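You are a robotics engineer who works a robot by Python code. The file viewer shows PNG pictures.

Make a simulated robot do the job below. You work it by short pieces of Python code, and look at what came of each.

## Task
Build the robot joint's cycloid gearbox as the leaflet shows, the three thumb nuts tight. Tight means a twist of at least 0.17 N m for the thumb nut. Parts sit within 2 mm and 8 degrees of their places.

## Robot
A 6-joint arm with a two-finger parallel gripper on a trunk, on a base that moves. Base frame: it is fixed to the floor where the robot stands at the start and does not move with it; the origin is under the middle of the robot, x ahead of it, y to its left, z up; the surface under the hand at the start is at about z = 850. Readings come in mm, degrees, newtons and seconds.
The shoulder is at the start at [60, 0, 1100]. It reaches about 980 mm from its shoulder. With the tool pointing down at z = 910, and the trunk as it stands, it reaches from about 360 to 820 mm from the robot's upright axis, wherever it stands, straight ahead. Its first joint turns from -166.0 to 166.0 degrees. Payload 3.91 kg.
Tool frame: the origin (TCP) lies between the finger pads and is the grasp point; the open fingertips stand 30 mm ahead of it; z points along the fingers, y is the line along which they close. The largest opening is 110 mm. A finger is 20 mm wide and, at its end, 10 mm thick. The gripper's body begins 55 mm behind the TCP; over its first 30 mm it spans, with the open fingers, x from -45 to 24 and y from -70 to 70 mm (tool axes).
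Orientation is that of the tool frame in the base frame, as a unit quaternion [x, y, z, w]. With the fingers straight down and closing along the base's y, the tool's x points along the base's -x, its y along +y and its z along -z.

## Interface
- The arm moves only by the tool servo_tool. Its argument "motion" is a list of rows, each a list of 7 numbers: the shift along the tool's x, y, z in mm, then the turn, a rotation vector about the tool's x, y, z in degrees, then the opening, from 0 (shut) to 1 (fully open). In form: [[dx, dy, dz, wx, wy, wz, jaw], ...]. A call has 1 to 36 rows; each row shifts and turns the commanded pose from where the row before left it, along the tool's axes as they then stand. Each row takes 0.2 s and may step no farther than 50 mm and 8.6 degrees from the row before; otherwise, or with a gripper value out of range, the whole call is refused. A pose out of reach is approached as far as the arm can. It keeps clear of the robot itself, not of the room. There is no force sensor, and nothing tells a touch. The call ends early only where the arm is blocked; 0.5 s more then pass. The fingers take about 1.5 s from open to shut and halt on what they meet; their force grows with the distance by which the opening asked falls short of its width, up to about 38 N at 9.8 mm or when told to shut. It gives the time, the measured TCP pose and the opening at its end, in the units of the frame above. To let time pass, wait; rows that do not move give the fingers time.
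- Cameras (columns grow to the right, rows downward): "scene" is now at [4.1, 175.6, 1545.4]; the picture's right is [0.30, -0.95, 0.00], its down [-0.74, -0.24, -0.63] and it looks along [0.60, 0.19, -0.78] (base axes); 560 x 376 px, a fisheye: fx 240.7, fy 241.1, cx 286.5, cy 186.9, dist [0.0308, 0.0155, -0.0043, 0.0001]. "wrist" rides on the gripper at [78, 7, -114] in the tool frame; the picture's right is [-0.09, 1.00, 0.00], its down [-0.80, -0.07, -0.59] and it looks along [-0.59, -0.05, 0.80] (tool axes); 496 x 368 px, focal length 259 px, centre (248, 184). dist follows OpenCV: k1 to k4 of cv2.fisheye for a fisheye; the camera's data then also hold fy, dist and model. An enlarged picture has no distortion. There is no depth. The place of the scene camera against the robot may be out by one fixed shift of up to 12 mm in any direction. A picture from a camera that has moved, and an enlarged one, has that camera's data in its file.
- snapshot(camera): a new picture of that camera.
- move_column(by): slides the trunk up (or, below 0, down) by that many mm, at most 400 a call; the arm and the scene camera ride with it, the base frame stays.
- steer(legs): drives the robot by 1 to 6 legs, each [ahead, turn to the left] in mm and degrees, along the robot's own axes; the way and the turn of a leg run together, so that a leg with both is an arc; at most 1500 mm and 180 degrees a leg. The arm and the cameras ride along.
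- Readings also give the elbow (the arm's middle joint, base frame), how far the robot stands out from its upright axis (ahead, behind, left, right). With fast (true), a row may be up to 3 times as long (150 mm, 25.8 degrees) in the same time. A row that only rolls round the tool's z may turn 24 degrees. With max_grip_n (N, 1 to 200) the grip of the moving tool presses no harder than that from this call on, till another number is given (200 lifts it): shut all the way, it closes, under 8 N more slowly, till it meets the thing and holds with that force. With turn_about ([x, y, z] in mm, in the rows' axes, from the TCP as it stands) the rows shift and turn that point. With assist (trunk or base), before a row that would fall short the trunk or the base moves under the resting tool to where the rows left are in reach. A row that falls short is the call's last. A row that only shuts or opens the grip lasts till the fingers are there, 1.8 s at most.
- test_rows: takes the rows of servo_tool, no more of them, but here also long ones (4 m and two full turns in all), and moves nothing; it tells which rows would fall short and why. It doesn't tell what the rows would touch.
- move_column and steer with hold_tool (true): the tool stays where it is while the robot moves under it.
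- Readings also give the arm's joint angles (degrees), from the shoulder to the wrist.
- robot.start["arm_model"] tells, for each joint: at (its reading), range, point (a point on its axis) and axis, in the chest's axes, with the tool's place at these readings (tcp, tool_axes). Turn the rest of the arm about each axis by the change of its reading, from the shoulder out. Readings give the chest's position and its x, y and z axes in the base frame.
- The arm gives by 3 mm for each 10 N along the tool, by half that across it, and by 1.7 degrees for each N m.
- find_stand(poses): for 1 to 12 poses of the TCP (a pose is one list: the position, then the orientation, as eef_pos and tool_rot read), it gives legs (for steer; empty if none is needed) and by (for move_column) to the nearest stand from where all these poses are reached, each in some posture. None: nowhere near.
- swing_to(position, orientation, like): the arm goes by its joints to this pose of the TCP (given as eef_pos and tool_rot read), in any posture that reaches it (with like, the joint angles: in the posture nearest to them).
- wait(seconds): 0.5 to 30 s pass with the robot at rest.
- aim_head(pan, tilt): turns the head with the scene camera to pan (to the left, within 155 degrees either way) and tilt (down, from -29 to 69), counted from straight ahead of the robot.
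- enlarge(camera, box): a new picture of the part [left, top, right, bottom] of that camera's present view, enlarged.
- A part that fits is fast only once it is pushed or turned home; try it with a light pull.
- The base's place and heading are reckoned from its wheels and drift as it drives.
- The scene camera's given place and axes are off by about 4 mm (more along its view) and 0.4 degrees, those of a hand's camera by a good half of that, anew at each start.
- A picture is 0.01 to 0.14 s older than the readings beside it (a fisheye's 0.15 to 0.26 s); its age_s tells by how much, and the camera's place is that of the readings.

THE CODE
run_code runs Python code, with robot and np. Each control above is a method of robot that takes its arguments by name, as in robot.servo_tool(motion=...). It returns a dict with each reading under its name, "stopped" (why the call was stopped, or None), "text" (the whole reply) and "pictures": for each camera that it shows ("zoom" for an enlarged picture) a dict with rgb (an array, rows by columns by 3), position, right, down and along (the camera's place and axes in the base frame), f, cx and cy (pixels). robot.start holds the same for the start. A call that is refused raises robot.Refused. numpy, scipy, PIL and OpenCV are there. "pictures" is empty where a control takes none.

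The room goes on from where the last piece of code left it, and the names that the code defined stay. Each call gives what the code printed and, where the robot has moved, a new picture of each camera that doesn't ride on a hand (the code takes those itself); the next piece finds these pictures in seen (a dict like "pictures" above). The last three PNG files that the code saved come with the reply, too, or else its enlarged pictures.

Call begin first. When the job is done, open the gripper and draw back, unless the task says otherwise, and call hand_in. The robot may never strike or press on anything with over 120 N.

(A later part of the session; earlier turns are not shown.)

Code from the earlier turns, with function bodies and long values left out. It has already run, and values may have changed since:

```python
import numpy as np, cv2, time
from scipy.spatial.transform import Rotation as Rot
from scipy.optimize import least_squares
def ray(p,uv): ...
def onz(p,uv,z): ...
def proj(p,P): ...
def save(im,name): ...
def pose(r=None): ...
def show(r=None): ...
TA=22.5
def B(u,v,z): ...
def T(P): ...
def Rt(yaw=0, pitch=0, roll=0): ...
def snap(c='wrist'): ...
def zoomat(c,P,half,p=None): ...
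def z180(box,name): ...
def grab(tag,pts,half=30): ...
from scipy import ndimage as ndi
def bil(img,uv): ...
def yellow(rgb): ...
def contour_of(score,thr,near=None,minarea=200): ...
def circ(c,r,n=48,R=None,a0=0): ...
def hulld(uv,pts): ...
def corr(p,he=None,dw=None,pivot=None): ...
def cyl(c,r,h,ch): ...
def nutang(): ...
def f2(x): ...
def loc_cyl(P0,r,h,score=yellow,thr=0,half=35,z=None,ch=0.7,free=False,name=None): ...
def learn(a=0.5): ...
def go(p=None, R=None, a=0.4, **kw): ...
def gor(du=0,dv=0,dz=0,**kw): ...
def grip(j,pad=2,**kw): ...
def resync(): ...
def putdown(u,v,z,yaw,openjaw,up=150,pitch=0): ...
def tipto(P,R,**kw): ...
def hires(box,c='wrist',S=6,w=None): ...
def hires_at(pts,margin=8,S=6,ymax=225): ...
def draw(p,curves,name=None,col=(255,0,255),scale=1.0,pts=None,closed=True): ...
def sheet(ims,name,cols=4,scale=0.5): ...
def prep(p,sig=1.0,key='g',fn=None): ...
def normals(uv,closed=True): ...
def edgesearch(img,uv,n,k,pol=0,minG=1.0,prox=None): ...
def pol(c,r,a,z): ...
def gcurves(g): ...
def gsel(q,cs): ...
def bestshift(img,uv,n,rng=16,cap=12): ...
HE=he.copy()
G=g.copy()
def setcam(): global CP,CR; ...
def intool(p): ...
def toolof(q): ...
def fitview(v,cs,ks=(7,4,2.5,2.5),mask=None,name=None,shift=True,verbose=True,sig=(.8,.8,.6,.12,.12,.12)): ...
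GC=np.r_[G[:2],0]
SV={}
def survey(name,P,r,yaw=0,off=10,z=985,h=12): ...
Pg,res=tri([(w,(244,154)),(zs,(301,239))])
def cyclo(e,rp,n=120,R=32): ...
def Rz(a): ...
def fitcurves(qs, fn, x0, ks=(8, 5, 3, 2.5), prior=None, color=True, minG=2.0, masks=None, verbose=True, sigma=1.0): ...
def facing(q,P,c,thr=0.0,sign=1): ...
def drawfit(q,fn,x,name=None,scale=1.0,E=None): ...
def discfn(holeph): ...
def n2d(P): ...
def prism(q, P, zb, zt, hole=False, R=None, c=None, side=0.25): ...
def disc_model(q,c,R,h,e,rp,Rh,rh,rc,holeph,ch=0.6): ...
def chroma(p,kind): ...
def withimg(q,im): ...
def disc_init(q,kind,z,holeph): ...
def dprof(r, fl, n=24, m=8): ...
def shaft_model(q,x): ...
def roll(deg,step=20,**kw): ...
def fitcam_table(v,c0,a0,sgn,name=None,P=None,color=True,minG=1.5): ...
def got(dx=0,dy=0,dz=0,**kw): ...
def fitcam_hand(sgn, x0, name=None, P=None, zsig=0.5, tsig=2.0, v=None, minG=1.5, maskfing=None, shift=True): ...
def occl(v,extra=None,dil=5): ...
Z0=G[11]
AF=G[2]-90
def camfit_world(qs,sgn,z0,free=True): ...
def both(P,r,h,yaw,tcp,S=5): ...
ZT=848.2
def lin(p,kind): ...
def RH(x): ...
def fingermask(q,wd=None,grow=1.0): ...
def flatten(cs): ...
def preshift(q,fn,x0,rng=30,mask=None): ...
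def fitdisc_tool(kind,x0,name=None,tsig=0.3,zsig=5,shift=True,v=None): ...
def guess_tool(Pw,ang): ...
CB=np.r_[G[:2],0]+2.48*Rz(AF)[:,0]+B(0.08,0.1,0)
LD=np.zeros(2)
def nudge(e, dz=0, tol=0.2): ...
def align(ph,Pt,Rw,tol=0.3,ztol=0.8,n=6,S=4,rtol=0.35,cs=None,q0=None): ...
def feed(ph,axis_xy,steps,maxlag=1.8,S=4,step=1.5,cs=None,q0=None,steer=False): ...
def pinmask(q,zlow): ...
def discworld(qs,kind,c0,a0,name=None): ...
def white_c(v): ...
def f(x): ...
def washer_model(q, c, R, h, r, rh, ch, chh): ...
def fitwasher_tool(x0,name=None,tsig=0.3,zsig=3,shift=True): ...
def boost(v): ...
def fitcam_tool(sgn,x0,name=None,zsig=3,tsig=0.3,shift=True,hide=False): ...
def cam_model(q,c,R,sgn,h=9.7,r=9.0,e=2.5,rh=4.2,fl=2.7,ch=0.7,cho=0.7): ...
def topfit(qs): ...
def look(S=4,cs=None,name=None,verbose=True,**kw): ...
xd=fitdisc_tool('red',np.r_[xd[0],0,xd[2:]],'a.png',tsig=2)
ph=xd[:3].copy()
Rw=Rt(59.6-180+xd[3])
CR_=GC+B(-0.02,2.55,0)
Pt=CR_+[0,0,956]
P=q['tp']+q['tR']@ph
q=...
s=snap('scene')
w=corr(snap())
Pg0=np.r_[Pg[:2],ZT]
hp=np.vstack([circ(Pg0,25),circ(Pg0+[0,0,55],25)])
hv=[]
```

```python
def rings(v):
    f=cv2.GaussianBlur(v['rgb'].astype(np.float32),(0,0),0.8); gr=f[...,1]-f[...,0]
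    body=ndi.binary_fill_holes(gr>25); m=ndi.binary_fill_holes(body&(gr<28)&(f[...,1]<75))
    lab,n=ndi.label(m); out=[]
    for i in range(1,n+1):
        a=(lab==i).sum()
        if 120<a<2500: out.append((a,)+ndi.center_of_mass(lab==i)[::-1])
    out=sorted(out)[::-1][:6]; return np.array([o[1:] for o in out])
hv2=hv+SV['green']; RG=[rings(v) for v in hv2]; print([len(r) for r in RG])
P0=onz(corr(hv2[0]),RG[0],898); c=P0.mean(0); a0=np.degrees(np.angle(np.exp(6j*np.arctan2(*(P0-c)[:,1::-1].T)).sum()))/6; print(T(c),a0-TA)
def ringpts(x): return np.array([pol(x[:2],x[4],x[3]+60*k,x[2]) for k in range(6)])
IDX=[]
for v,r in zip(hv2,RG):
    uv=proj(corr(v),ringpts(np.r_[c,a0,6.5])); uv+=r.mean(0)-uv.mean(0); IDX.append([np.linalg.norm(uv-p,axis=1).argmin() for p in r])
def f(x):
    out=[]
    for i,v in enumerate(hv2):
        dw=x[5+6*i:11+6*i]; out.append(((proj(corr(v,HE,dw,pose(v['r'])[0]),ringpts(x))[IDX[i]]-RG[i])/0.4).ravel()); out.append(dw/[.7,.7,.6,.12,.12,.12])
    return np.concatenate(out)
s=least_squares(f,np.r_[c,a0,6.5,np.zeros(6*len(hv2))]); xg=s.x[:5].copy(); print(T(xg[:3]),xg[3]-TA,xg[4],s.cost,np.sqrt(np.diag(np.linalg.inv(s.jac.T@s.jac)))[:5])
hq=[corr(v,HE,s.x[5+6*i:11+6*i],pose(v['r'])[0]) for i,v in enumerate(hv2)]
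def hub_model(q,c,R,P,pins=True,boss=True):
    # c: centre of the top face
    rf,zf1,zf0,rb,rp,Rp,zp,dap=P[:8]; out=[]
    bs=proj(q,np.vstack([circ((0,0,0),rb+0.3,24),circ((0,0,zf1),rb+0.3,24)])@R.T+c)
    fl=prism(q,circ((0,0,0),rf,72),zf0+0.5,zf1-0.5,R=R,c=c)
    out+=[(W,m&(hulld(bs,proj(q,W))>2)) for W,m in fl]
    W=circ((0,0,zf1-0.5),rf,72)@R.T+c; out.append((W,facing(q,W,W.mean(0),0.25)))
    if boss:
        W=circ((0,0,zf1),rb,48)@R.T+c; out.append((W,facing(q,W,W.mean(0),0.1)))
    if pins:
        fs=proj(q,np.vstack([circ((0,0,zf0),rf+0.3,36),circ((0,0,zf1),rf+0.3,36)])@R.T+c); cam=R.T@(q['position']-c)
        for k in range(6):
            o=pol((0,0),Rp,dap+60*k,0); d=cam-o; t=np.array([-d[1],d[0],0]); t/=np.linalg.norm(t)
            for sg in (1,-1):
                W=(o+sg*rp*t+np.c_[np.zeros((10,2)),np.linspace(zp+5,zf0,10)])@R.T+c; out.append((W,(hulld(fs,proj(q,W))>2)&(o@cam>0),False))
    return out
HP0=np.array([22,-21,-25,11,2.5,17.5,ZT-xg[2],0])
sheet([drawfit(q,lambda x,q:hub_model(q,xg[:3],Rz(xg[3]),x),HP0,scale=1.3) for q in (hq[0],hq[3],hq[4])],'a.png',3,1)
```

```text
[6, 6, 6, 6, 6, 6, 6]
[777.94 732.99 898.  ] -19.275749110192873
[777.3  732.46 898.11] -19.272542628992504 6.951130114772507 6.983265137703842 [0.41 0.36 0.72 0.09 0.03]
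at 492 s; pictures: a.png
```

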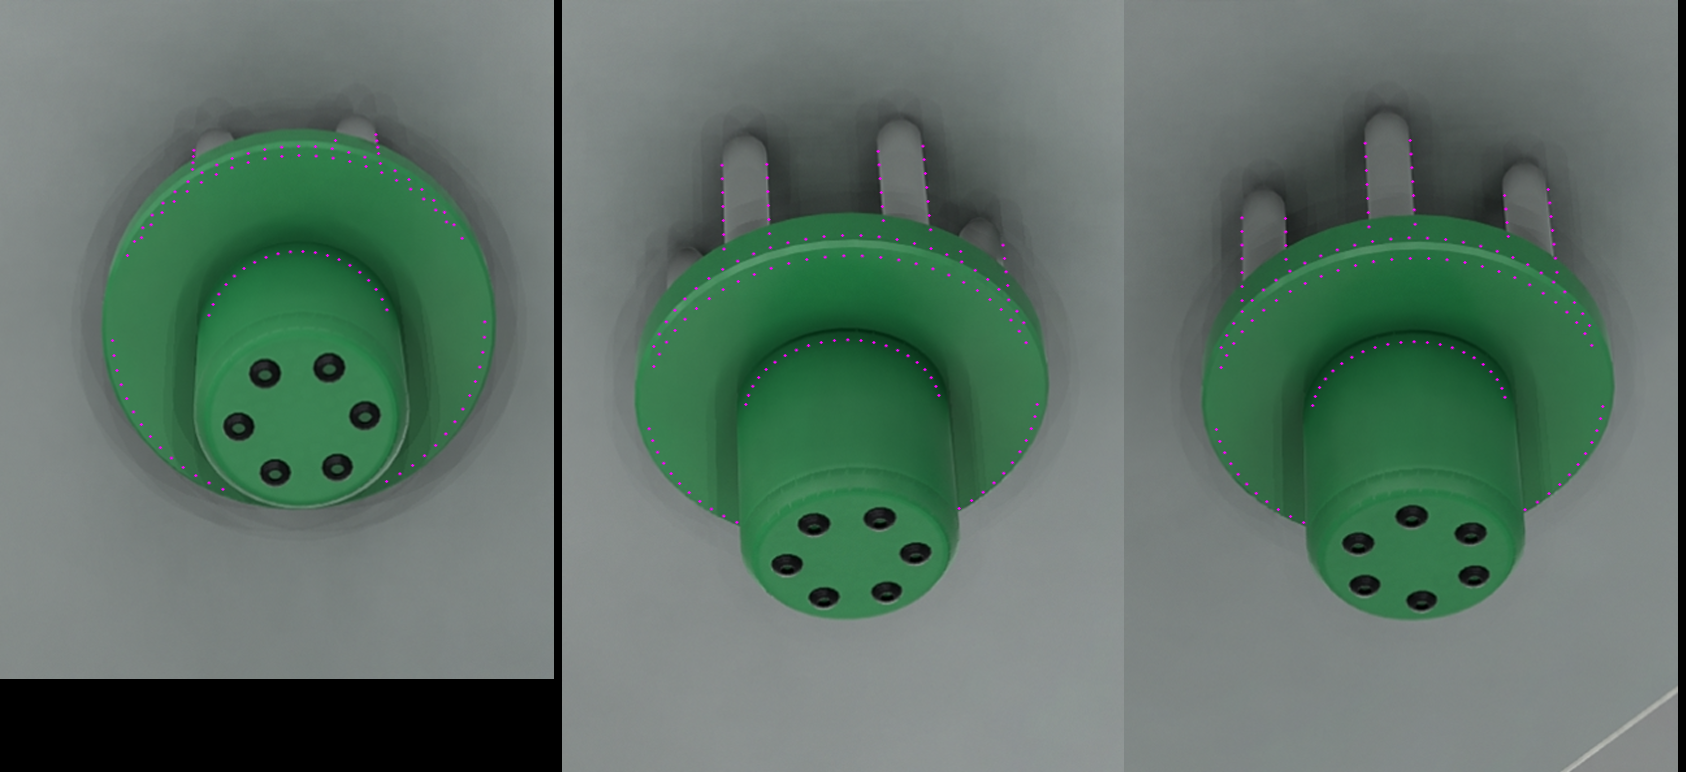

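```python
fn=lambda x,q:hub_model(q,xg[:3],Rz(xg[3]),x)
HP0=np.array([23,-22,-27,11.6,2.5,17.5,ZT-xg[2],0])
HP,E=fitcurves(hq,fn,HP0,ks=(5,3,2.5,2),minG=1.0,prior=lambda x:[(x[6]-HP0[6])/0.01]); print(HP)
sheet([drawfit(q,fn,HP,scale=1.3) for q in (hq[0],hq[3],hq[4])],'a.png',3,1)
q=hq[4]; print('pin tip',T(onz(q,((1388-1124)/1.3,110/1.3),848.2)-xg[:3]))
```

```text
fit inl 703/715 sd [0.01 0.03 0.06 0.03 0.04 0.06 0.01 0.14]
[ 23.33 -21.87 -26.8   11.91   2.48  17.37 -49.91   0.09]
pin tip [-13.5  -11.24 -49.91]
at 492 s; pictures: a.png
```

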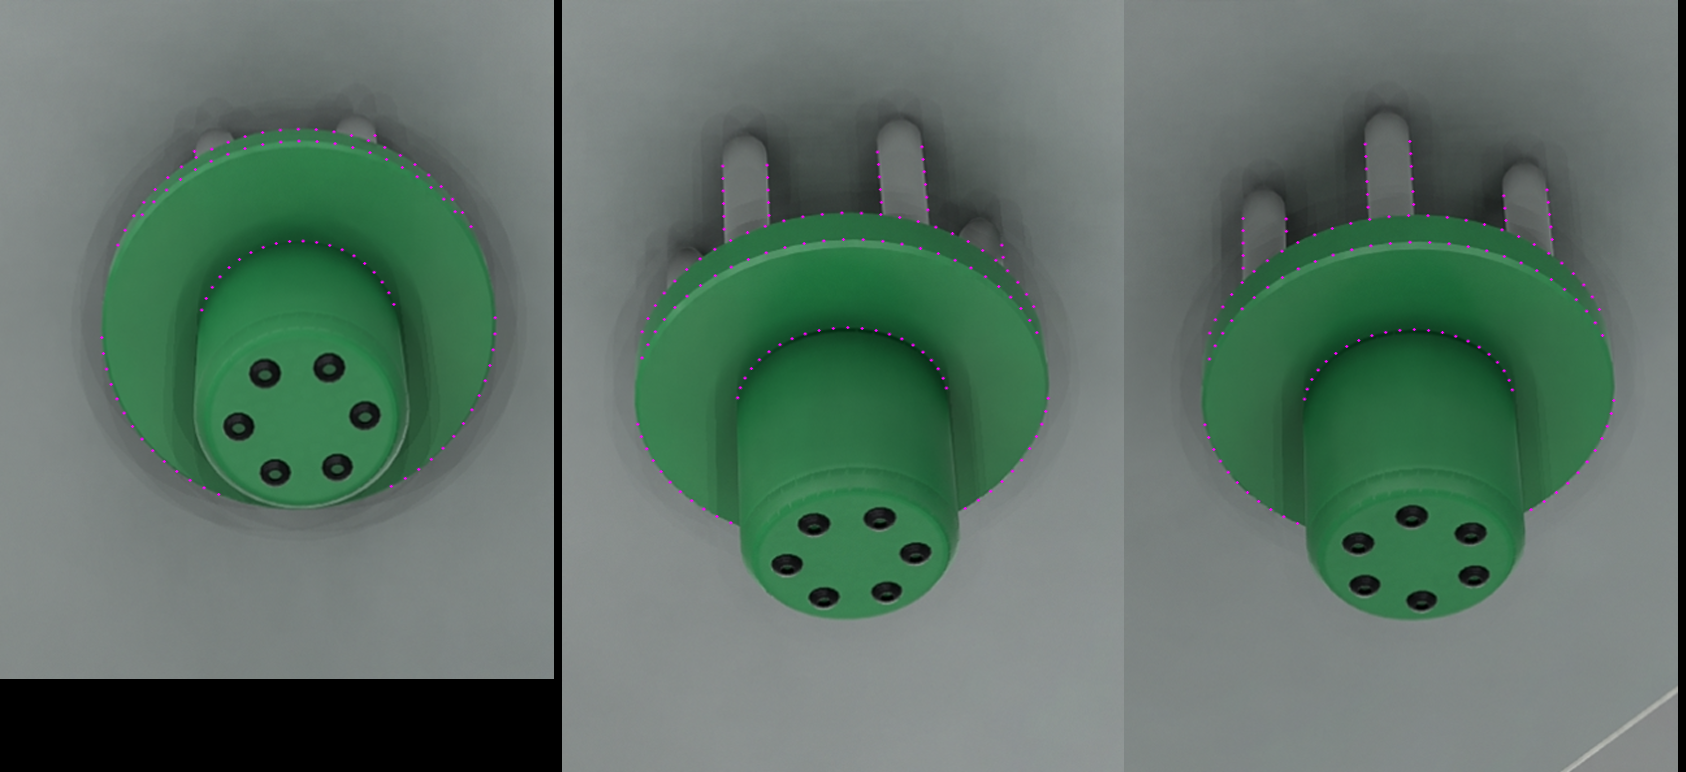

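```python
HP=np.array([23.5,-22.03,-27.0,12.0,2.5,17.5,-50.2,0.0])
def fithub_tool(x0,name=None,tsig=0.3):
    x0=np.array(x0,float); w=snap(); uv=proj(intool(w),np.vstack([circ(x0[:3],15),circ(x0[:3]+[0,0,25],27),circ(x0[:3]+[0,0,50],22)]))
    v=hires([uv[:,0].min()-2,uv[:,1].min()-2,uv[:,0].max()+2,min(212,uv[:,1].max()+2)],w=w); q=intool(v); fm=fingermask(q,grow=0.7)
    r=rings(v); rp=lambda x:np.array([pol((0,0),7.0,60*k,0) for k in range(6)])@RH(x).T+x[:3]
    uv=proj(q,rp(x0)); 
    if len(r)==6: uv+=r.mean(0)-uv.mean(0)
    idx=[np.linalg.norm(uv-p,axis=1).argmin() for p in r]
    pr=lambda x:np.r_[((proj(q,rp(x))[idx]-r)/0.35).ravel(),x[4:]/tsig]
    xs=least_squares(lambda x:np.r_[pr(x),(x[2]-x0[2])/2],x0).x
    fn=lambda x,q:hub_model(q,x[:3],RH(x),HP)
    x,E=fitcurves([q],fn,xs,ks=(7,4,2.5,2),masks=[fm],minG=1.0,prior=pr)
    if name: drawfit(q,lambda x,q:fn(x,q)+[(rp(x),None)],x,name,1.5)
    print(len(r),'hub top in tool',x,'ring rms %.2f'%(np.std(pr(x)[:-2])*0.35)); return x
PH=xg[:3].copy()
go(PH+[0,0,90],Rt(10.7),a=0,jaw=0.38); go(PH+[0,0,48],a=0,step=12)
x=fithub_tool(guess_tool(PH,xg[3]+120))
got(x[0],x[1],x[2]-28,step=6); x=fithub_tool(np.r_[0,0,28,x[3:]])
got(x[0]*0.6,x[1]*0.6,x[2]-14.5,step=5); x=fithub_tool(np.r_[0,0,14.5,x[3:]],'a.png')
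```

```text
at [776.15 732.11 989.9 ] err [-1.16 -0.35  1.79] rerr [ 0.    0.   -0.32] w 45.8
at [777.89 730.31 946.6 ] err [ 0.59 -2.15  0.49] rerr [-0.11  0.01 -0.32] w 41.9
fit inl 91/91 sd [0.08 0.02 0.16 0.14 0.08 0.09]
6 hub top in tool [-0.49 -0.66 49.88 89.76 -0.1  -0.01] ring rms 0.04
at [777.63 730.74 923.5 ] err [-0.28 -1.16 -0.73] rerr [-0.11  0.01 -0.32] w 41.9
fit inl 81/83 sd [0.07 0.02 0.13 0.13 0.08 0.1 ]
6 hub top in tool [-0.41  0.07 28.09 89.79 -0.09  0.02] ring rms 0.08
at [779.   731.15 911.1 ] err [ 0.85 -0.84  0.46] rerr [-0.01 -0.11 -0.32] w 41.9
fit inl 74/77 sd [0.07 0.01 0.13 0.12 0.08 0.1 ]
6 hub top in tool [ 0.46 -0.36 15.02 89.79 -0.08  0.03] ring rms 0.09
at 496 s; pictures: scene, a.png
```

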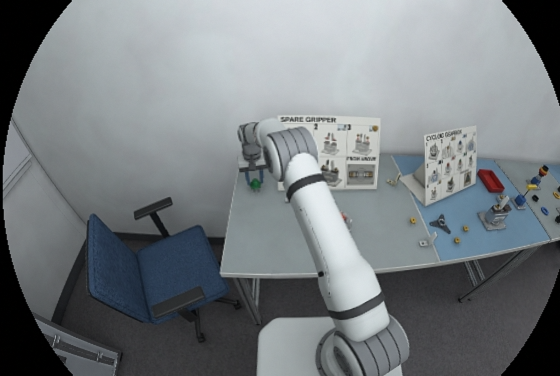

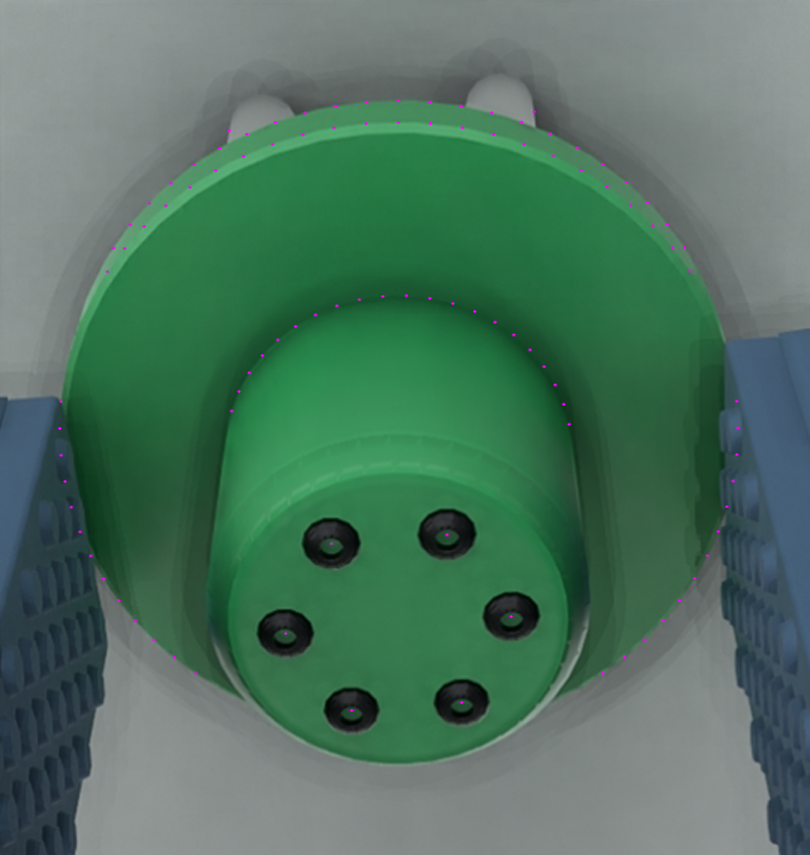

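```python
grip(0,max_grip_n=25)
gor(dz=20,a=0,step=6)
xg_h=fithub_tool(np.r_[x[0],0,x[2:]],tsig=2)
gor(du=-30,dz=80,a=0); go(B(680,680,1060),a=0); go(GC+[0,0,1060],Rt(0),a=0)
xg_h=fithub_tool(xg_h,'b.png',tsig=2)
ph=xg_h[:3]+RH(xg_h)@np.array([0,0,-50.2]); print('pin tips centre in tool',ph)
Rw=Rt(89.6-180+xg_h[3])
Pt=GC+[0,0,950]; go(Pt-Rw@ph,Rw,a=0,step=10); LD[:]=0
q,e,ok=align(ph,Pt,Rw,tol=0.6,n=4)
q,ok=feed(ph,G[:2],[6,5,3],q0=q,steer=True,step=2,maxlag=2.5)
draw(q,[c for _,c in gcurves(G)],'a.png')
s=snap('scene'); save(zoomat('scene',CB+[0,0,945],18,s),'c.png')
```

```text
width 22.7
at [778.01 731.12 930.5 ] err [-0.14 -0.87 -0.14] rerr [ 0.    0.   -0.32] w 22.7
fit inl 62/62 sd [0.1  0.02 0.16 0.12 0.1  0.14]
6 hub top in tool [ 0.46 -0.11 15.35 89.64 -0.08  0.05] ring rms 0.27
at [ 750.13  730.44 1010.6 ] err [ 1.98 -1.55 -0.04] rerr [-0.11  0.01  0.04] w 22.7
at [ 680.85  677.63 1061.4 ] err [ 0.85 -2.37  1.4 ] rerr [-0.11  0.01 -0.21] w 22.7
at [ 553.74  442.91 1061.2 ] err [ 2.14 -1.5   1.2 ] rerr [-0.05  0.36  0.1 ] w 22.7
fit inl 63/63 sd [0.1  0.02 0.16 0.12 0.1  0.14]
6 hub top in tool [ 0.44 -0.1  15.38 89.67 -0.1   0.09] ring rms 0.26
pin tips centre in tool [ 0.51 -0.01 65.58]
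at [ 552.71  443.55 1014.8 ] err [ 0.59 -0.87 -0.78] rerr [-0.14 -0.09 -0.09] w 22.7
  miss [ 0.6  -0.13  0.36] rot [0.02 0.19 0.2 ] inl 304/345
  miss [ 0.52 -0.12  0.09] rot [0.01 0.2  0.19] inl 303/343
  part z 944.04 off [0.48 0.11] lag 0.14 yaw -0.92 tilt [ 0.19 -0.02] w 22.7 inl 308/352
  part z 939.61 off [0.83 0.12] lag 0.71 yaw -0.92 tilt [ 0.16 -0.01] w 22.7 inl 306/357
  part z 935.88 off [0.03 0.18] lag -0.03 yaw -0.93 tilt [ 0.2  -0.03] w 22.7 inl 307/363
at 508 s; pictures: scene, b.png, a.png, c.png
```

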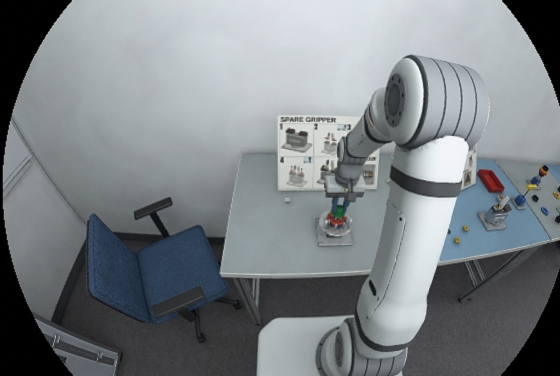

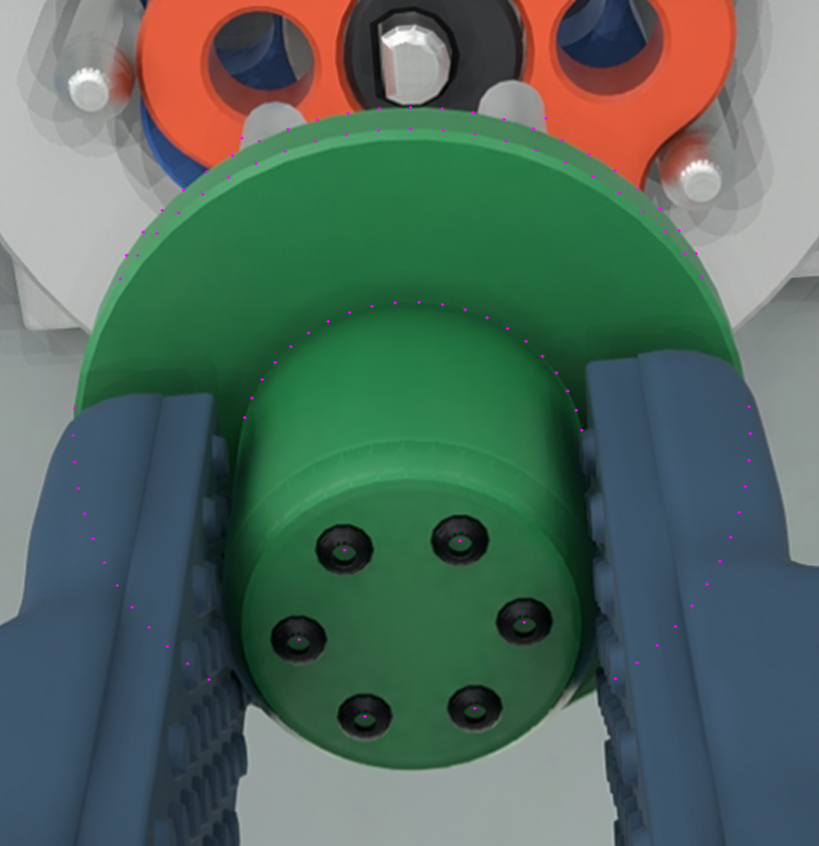

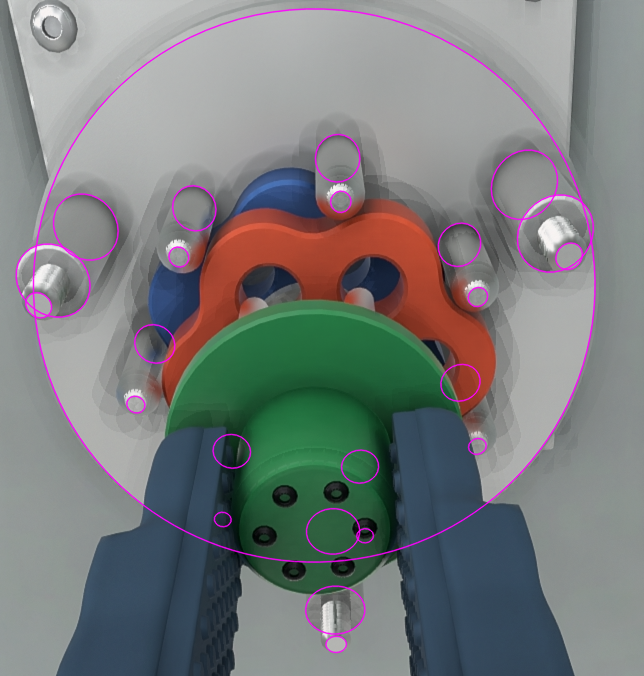

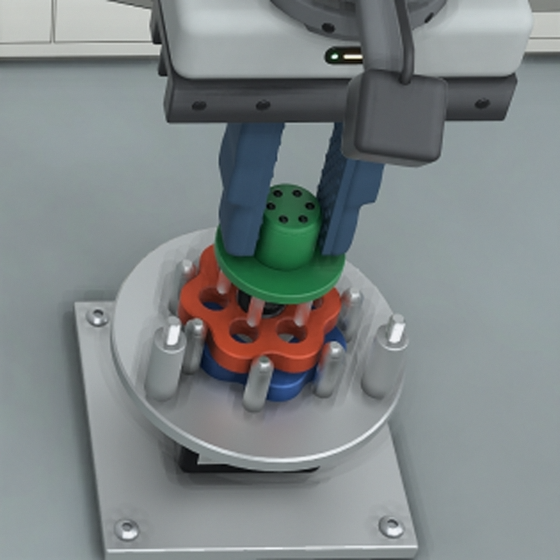

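```python
q,ok=feed(ph,G[:2],[3,3,4,4,3,2.5,2.5,2,1.5,1.5,1.5],q0=q,step=1.5,maxlag=2.0)
x=fithub_tool(xg_h,tsig=2)
draw(q,[c for _,c in gcurves(G)],'a.png')
s=snap('scene'); save(zoomat('scene',CB+[0,0,945],18,s),'c.png')
```

```text
part z 932.82 off [-0.38  0.23] lag -0.06 yaw -0.92 tilt [ 0.18 -0.01] w 22.7 inl 320/370
  part z 929.76 off [-0.14  0.23] lag -0.12 yaw -0.92 tilt [ 0.16 -0.01] w 22.7 inl 319/373
  part z 926.39 off [0.17 0.27] lag 0.51 yaw -0.92 tilt [ 0.2  -0.02] w 22.7 inl 313/373
  part z 921.80 off [-0.15  0.29] lag -0.08 yaw -0.92 tilt [ 0.22 -0.03] w 22.7 inl 321/383
  part z 919.42 off [0.3  0.29] lag 0.54 yaw -0.92 tilt [ 0.18 -0.03] w 22.7 inl 319/387
  part z 917.03 off [-0.35  0.35] lag 0.65 yaw -0.92 tilt [ 0.17 -0.02] w 22.7 inl 323/390
  part z 914.66 off [-0.33  0.37] lag 0.79 yaw -0.92 tilt [ 0.18 -0.03] w 22.7 inl 319/386
  part z 912.50 off [-0.05  0.39] lag 0.63 yaw -0.92 tilt [ 0.2  -0.03] w 22.7 inl 311/382
  part z 910.93 off [0.34 0.38] lag 0.55 yaw -0.93 tilt [ 0.19 -0.03] w 22.7 inl 305/381
  part z 910.27 off [0.09 0.38] lag 1.39 yaw -0.92 tilt [ 0.22 -0.04] w 22.7 inl 306/384
  part z 910.22 off [0.08 0.38] lag 2.84 yaw -0.92 tilt [ 0.21 -0.04] w 22.7 inl 307/382
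fit inl 58/60 sd [0.1  0.02 0.16 0.12 0.12 0.15]
6 hub top in tool [ 0.48 -0.1  15.3  89.71 -0.09  0.07] ring rms 0.27
at 517 s; pictures: scene, a.png, c.png
```

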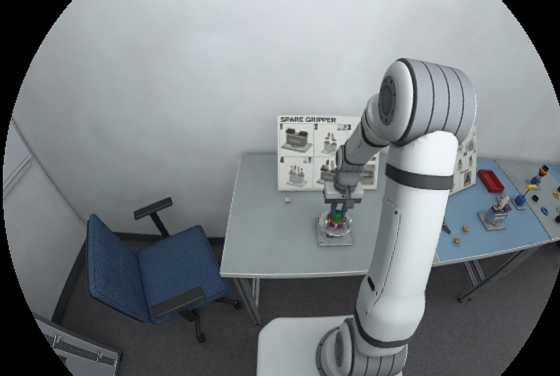

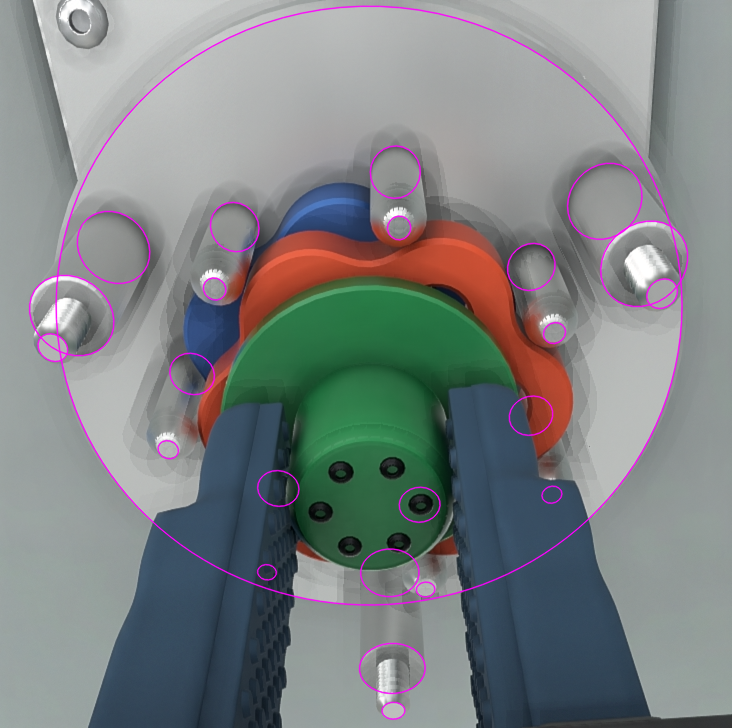

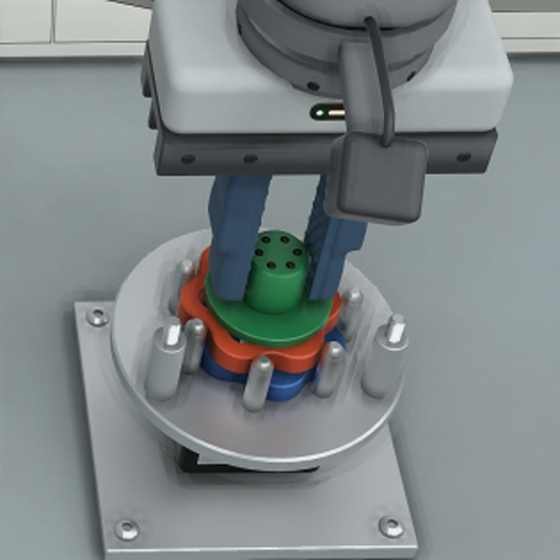

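```python
gor(dz=2,a=0); grip(36/110,pad=3)
gor(dz=10,a=0,step=4); gor(dz=25,a=0,step=10); grip(0.9)
q=look(S=5); x=fithub_tool(np.r_[0.5,0,50,xg_h[3:]],tsig=1); Pw_=q['tp']+q['tR']@x[:3]; print('hub top',T(Pw_-GC-[0,0,Z0]))
gor(dz=55,a=0); go(B(540,200,1080),Rt(-20),a=0); go(B(550,-15,1040),Rt(-30),a=0)
w=corr(snap()); save(w,'w.png'); show()
PV=B(560,-15,ZT); cp_=np.vstack([circ(PV,65),circ(PV+[0,0,15],65)])
vc1=hires_at(cp_,S=5); save(vc1,'a.png')
```

```text
at [553.04 443.3  976.1 ] err [ 1.17 -1.11  1.02] rerr [-0.14 -0.09 -0.09] w 22.7
width 35.8
at [552.94 442.8  985.4 ] err [ 1.07 -1.61  0.32] rerr [-0.14 -0.09 -0.09] w 35.8
at [ 553.66  442.18 1010.5 ] err [ 1.79 -2.23  0.42] rerr [-0.14 -0.09 -0.09] w 35.8
width 99.2
true [ 551.91  444.95 1010.91] yaw -0.93 tilt [ 0.16 -0.04] | true-cmd [0.04 0.53 0.83] inl 377/449
fit inl 92/93 sd [0.07 0.02 0.16 0.14 0.09 0.09]
6 hub top in tool [ 0.43 -0.16 50.56 89.66 -0.05  0.13] ring rms 0.08
hub top [ 0.02  0.35 50.68]
at [ 554.13  441.23 1066.2 ] err [ 2.26 -3.19  1.12] rerr [-0.14 -0.09 -0.09] w 99.2
at [ 541.15  198.74 1080.  ] err [ 1.15 -1.26  0.  ] rerr [ 0.07 -0.15 -0.09] w 99.2
at [ 550.81  -15.46 1040.3 ] err [ 0.81 -0.46  0.3 ] rerr [0.05 0.1  0.16] w 99.2
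t 527.4 pos [ 514.8  196.5 1040.3] yaw -7.34 tilt [-0.11  0.01] w 99.2 j [ 46.9  42.9   0.   72.2  -0.2  65.  -18.7] base [-124.0, 463.2, 21.0] chest [-125.9, 461.4, 1098.4]
at 527 s; pictures: scene, w.png, a.png
```

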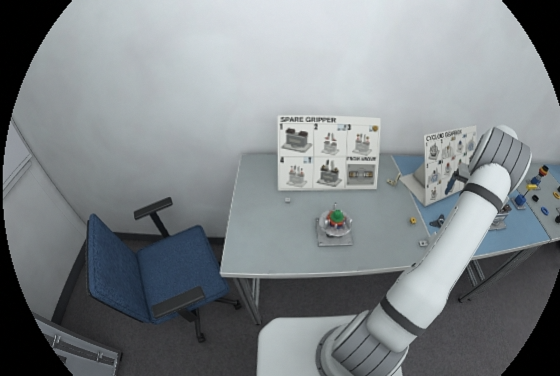

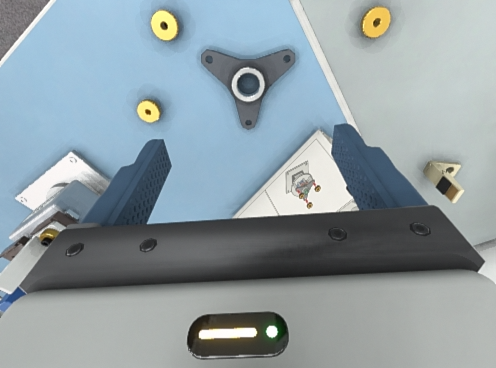

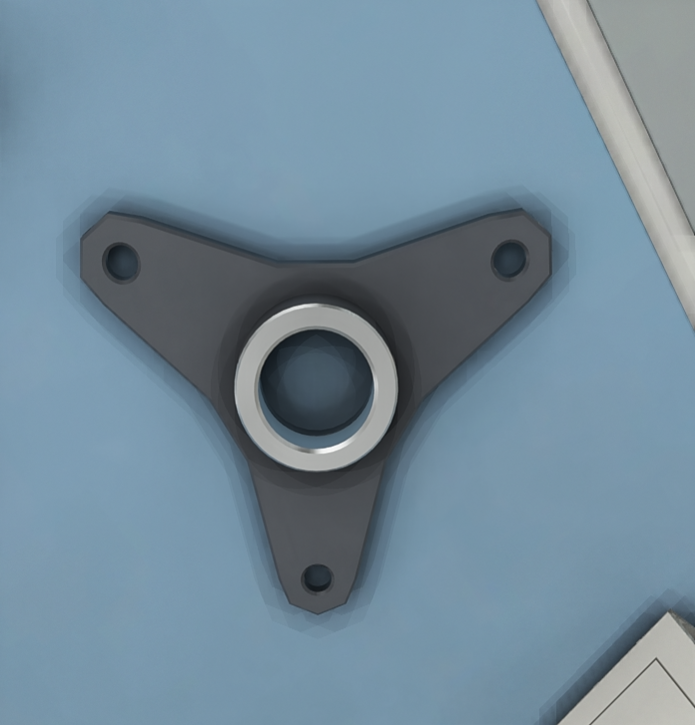

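```python
q=corr(vc1); Hc=onz(q,[(121,263),(511,259),(317,578)],ZT+4); cV=Hc.mean(0); aV=np.degrees(np.arctan2(*(Hc[2]-cV)[1::-1])); print(T(cV),aV-TA,np.linalg.norm(Hc-cV,axis=1))
cvs=[vc1]; cp_=np.vstack([circ(np.r_[cV[:2],ZT],58),circ(np.r_[cV[:2],ZT+15],58)])
for yw,off,z in [(-30,-10,950),(-90,-25,970)]:
    R=Rt(yw); go(np.r_[cV[:2],z]-R[:,0]*off,R,a=0,jaw=1); cvs.append(hires_at(cp_,S=5,ymax=212,margin=3))
save(cvs[1],'a.png'); save(cvs[2],'b.png')
```

```text
[553.4  -18.09 852.2 ] -34.32616587433874 [46.86 47.07 46.78]
at [546.93 -15.16 949.1 ] err [ 2.2  -2.07 -0.9 ] rerr [0.05 0.1  0.16] w 109.9
at [554.08   4.72 969.4 ] err [ 0.69 -2.19 -0.6 ] rerr [ 0.32 -0.06 -0.07] w 109.9
at 531 s; pictures: scene, a.png, b.png
```

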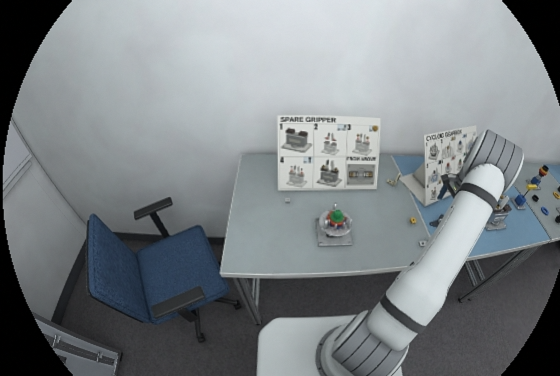

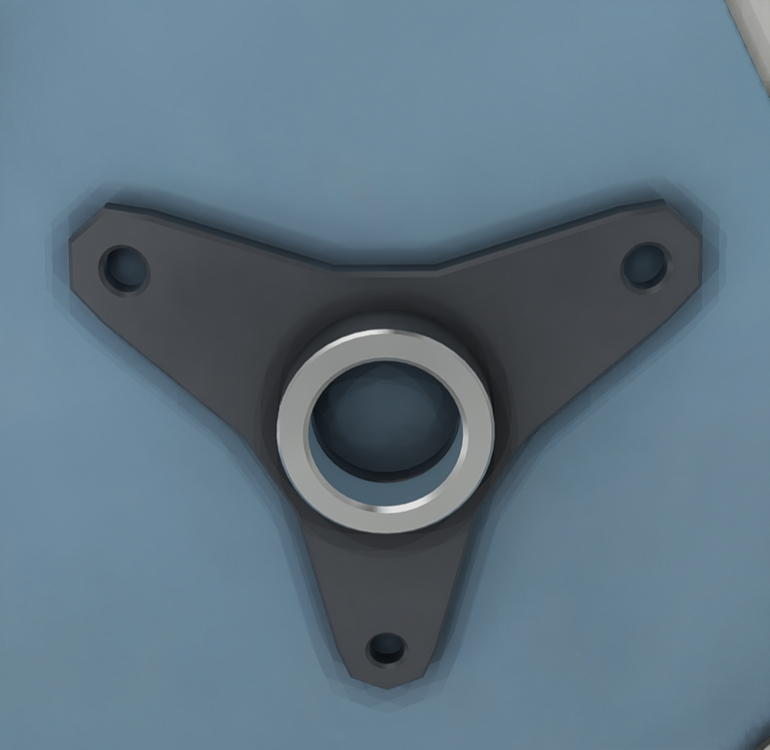

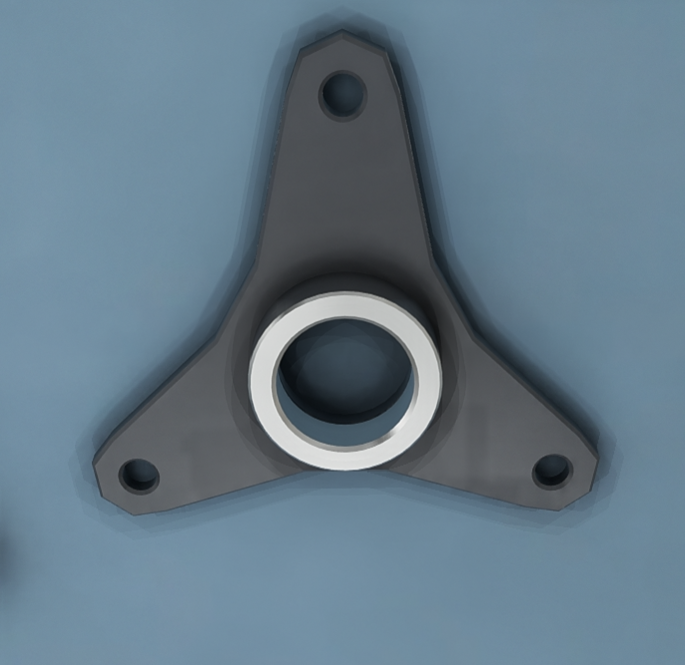

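```python
def cover_model(q,c,R,P):
    rh,hb,ro,ri=P[:4]; out=[]
    for k in range(3): out.append((circ(pol((0,0),47,120*k,0),rh,32)@R.T+c,None))
    W=circ((0,0,hb-0.6),ro,64)@R.T+c; out.append((W,None))
    W=circ((0,0,hb),ri,64)@R.T+c; out.append((W,None))
    return out
cq=[corr(v) for v in cvs]
hp_=[[(121,263),(511,259),(317,578)],[(124,270),(645,267),(386,651)],[(343,96),(139,477),(552,472)]]
bp_=[(316,386),(385,432),(345,381)]
X0=[]
for i,q in enumerate(cq):
    q['i']=i; Hc=onz(q,hp_[i],ZT+4); c=Hc.mean(0); sc=47/np.linalg.norm(Hc-c,axis=1).mean(); c=q['position']+(c-q['position'])*sc
    d=ray(q,bp_[i])[0]; t=((c[:2]-q['position'][:2])@d[:2])/(d[:2]@d[:2]); hb=(q['position']+t*d)[2]-c[2]; print(T(c),hb)
    X0+=list(c)+[aV,0,0]
def RW(x): return Rot.from_rotvec(np.radians([x[4],x[5],0])).as_matrix()@Rz(x[3])
fn=lambda x,q:cover_model(q,x[4+6*q['i']:7+6*q['i']],RW(x[4+6*q['i']:10+6*q['i']]),x[:4])
x,E=fitcurves(cq,fn,np.r_[4.2,11,17.5,13.2,X0],ks=(5,3,2.5,2),minG=1.0,prior=lambda x:x[4:].reshape(3,6)[:,4:].ravel()/0.15); print(x[:4]); print(x[4:].reshape(3,6)); xcv=x
drawfit(cq[1],fn,x,'a.png',1.5); drawfit(cq[2],fn,x,'b.png',1.5);
```

```text
[553.53 -18.18 851.6 ] 6.8415043722271776
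[553.29 -17.66 852.4 ] 7.891301980069443
[554.1  -18.09 852.62] 7.8225927720220625
fit inl 647/655 sd [0.02 0.1  0.03 0.02 0.09 0.04 0.31 0.07 0.13 0.13 0.08 0.03 0.18 0.06 0.12 0.11 0.05 0.1  0.23 0.06 0.13 0.11]
[ 4.08  9.86 17.47 13.26]
[[518.51 194.92 851.81 -11.7    0.    -0.02]
 [518.1  195.46 852.3  -11.78   0.01  -0.03]
 [518.79 195.36 852.7  -11.81   0.01  -0.02]]
at 531 s; pictures: a.png, b.png
```

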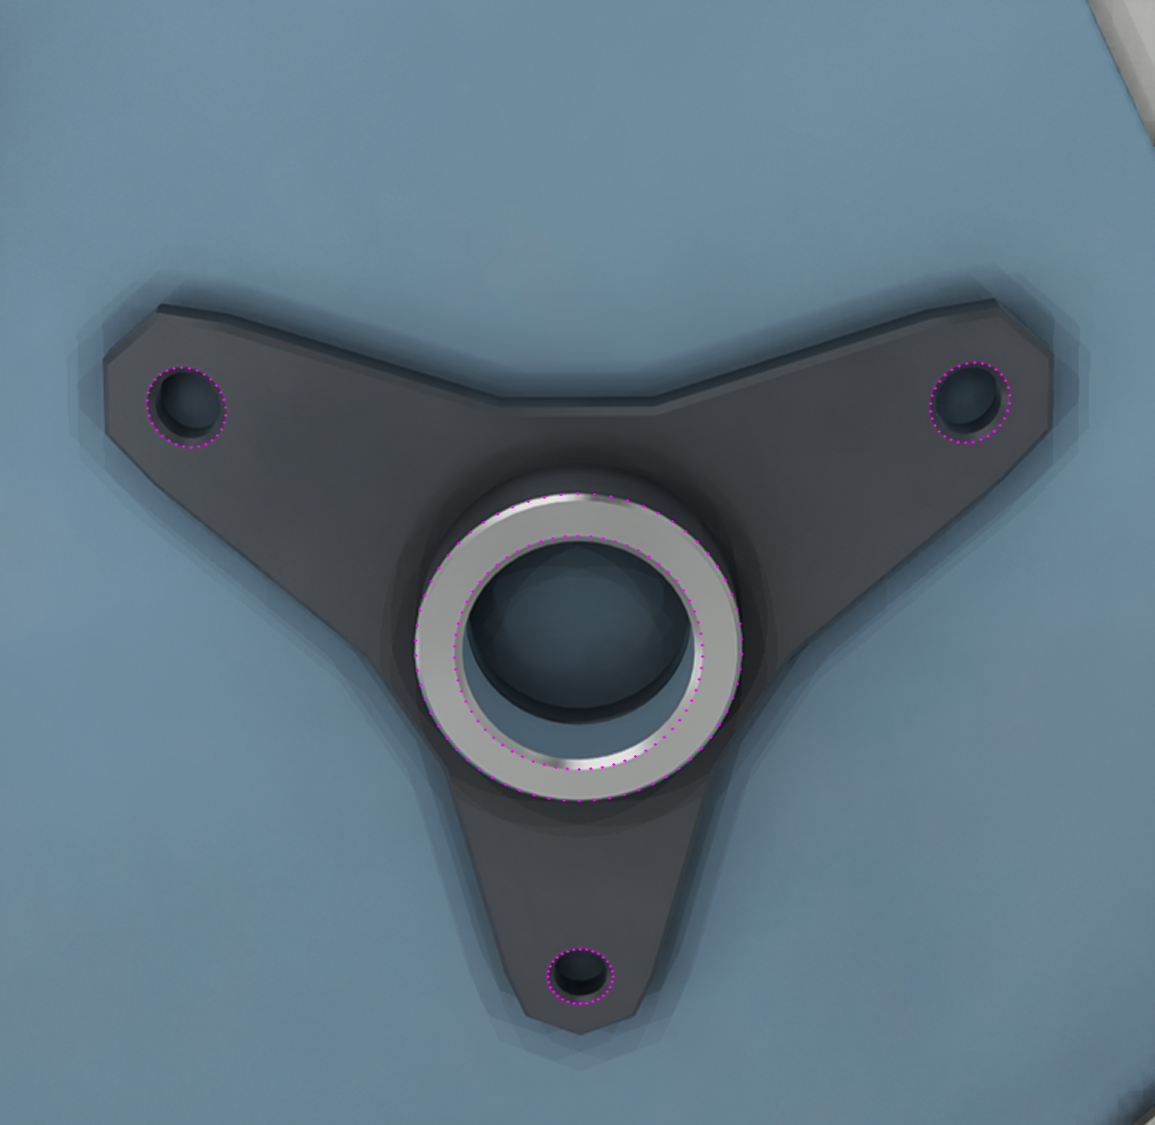

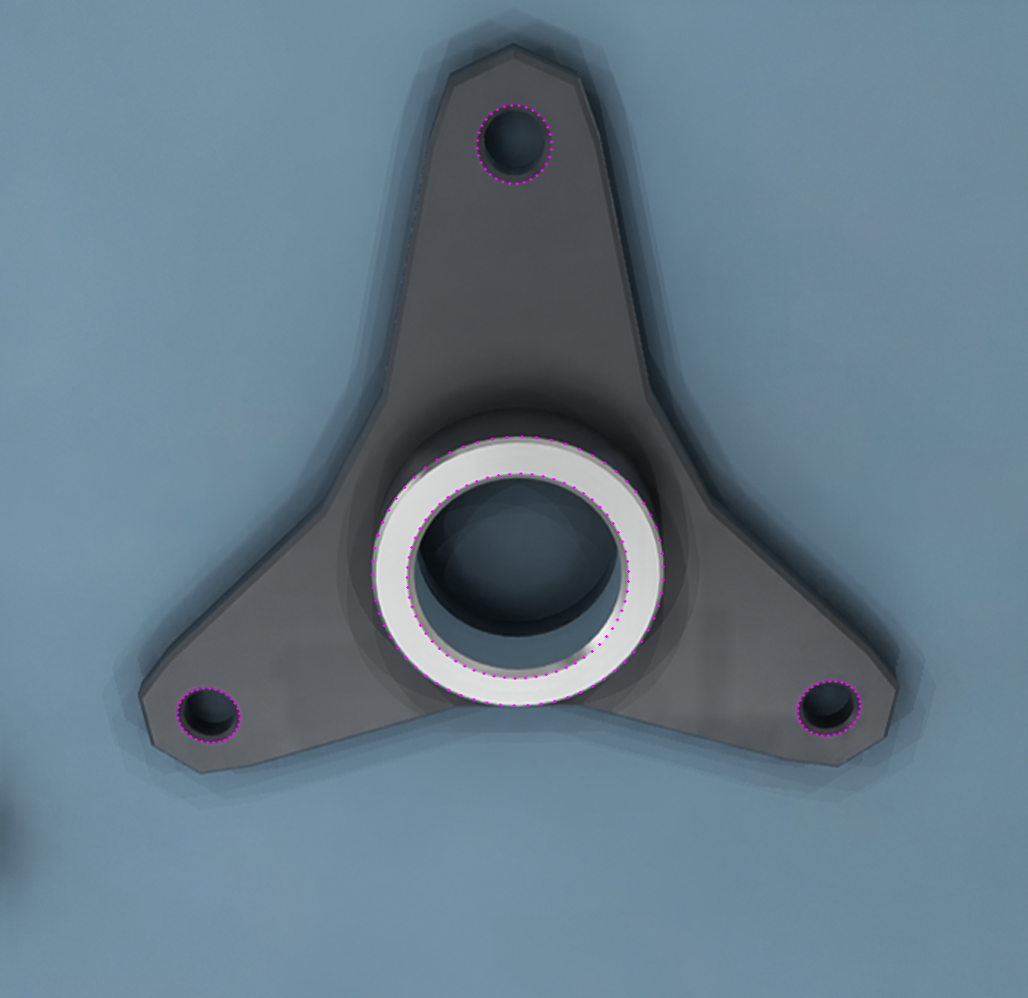

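```python
CVP=xcv[:4].copy()
def fitcover_tool(x0,name=None,tsig=0.3,shift=True):
    x0=np.array(x0,float); w=snap(); uv=proj(intool(w),np.array([circ(pol((0,0),47,120*k,0),8) for k in range(3)]).reshape(-1,3)@RH(x0).T+x0[:3])
    v=hires([uv[:,0].min()-2,uv[:,1].min()-2,uv[:,0].max()+2,min(214,uv[:,1].max()+2)],w=w,S=5); q=intool(v); fm=fingermask(q,grow=0.7)
    fn=lambda x,q:cover_model(q,x[:3],RH(x),CVP)
    xs=preshift(q,fn,x0,30,fm) if shift else x0
    x,E=fitcurves([q],fn,xs,ks=(6,4,2.5,2),masks=[fm],minG=1.0,prior=lambda x:np.r_[x[4:]/tsig])
    if name: drawfit(q,fn,x,name,1.2)
    print('cover top in tool',x); return x
PC=np.r_[xcv[4:].reshape(3,6)[:,:2].mean(0),852.2]; aC=-11.77
go(PC+[0,0,110],Rt(aC-TA),a=0,jaw=0.46); go(PC+[0,0,58],a=0,step=15)
x=fitcover_tool([0,0,58,180,0,0],'a.png')
```

```text
at [555.5  -19.03 961.1 ] err [ 1.78 -1.01 -1.1 ] rerr [0.16 0.05 0.06] w 50.9
at [556.1  -19.17 909.3 ] err [ 2.38 -1.14 -0.9 ] rerr [0.16 0.05 0.06] w 50.9
fit inl 217/218 sd [0.06 0.02 0.11 0.06 0.14 0.11]
cover top in tool [  0.17  -0.84  56.42 180.12  -0.03  -0.17]
at 535 s; pictures: scene, a.png
```

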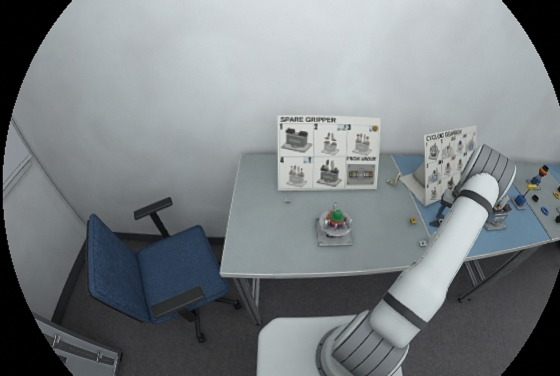

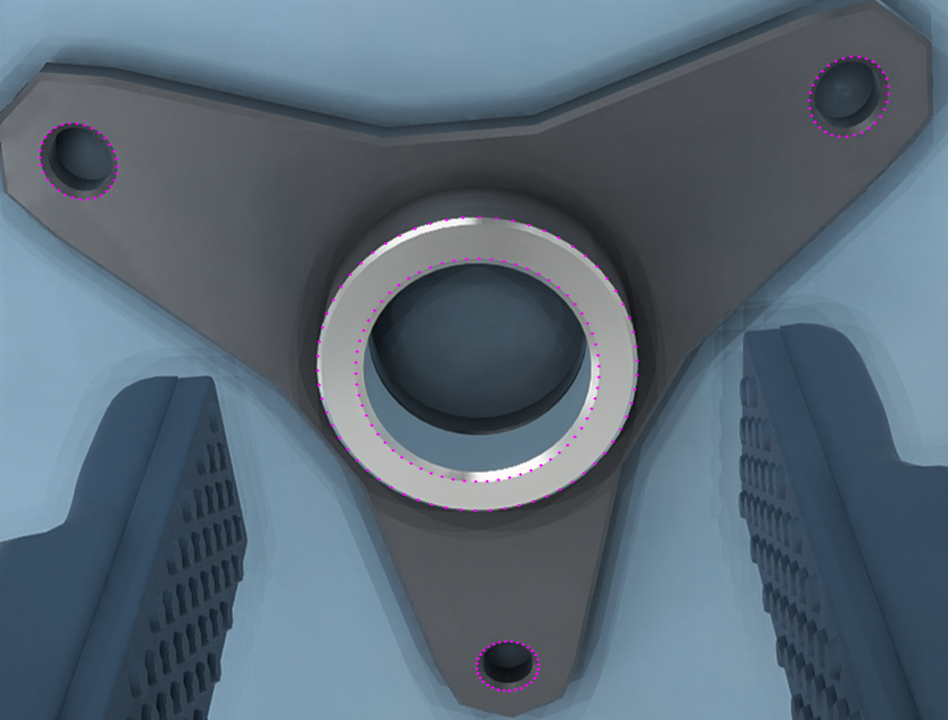

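```python
got(x[0]*0.5,x[1]*0.6,14,step=6); got(0,0,x[2]-14-33.4,step=4)
x=fitcover_tool(np.r_[0,0,33.4,x[3:]])
assert 32<x[2]<34.8
grip(0,max_grip_n=30)
gor(dz=20,a=0,step=6)
xv=fitcover_tool(np.r_[x[0],0,x[2:]],'a.png',tsig=2)
```

```text
at [553.4  -19.13 895.5 ] err [ 0.04 -0.74 -0.7 ] rerr [0.21 0.15 0.06] w 50.9
at [556.31 -20.23 885.9 ] err [ 2.94 -1.84 -1.28] rerr [0.16 0.05 0.06] w 50.9
fit inl 213/216 sd [0.05 0.02 0.09 0.06 0.12 0.09]
cover top in tool [  0.41  -0.54  33.13 180.12  -0.06  -0.17]
width 33.8
at [553.7  -18.93 906.1 ] err [ 0.34 -0.54 -1.08] rerr [ 0.16  0.05 -0.05] w 33.8
fit inl 200/202 sd [0.05 0.02 0.09 0.06 0.14 0.09]
cover top in tool [  0.56  -0.08  32.82 180.13  -0.08  -0.18]
at 539 s; pictures: scene, a.png
```

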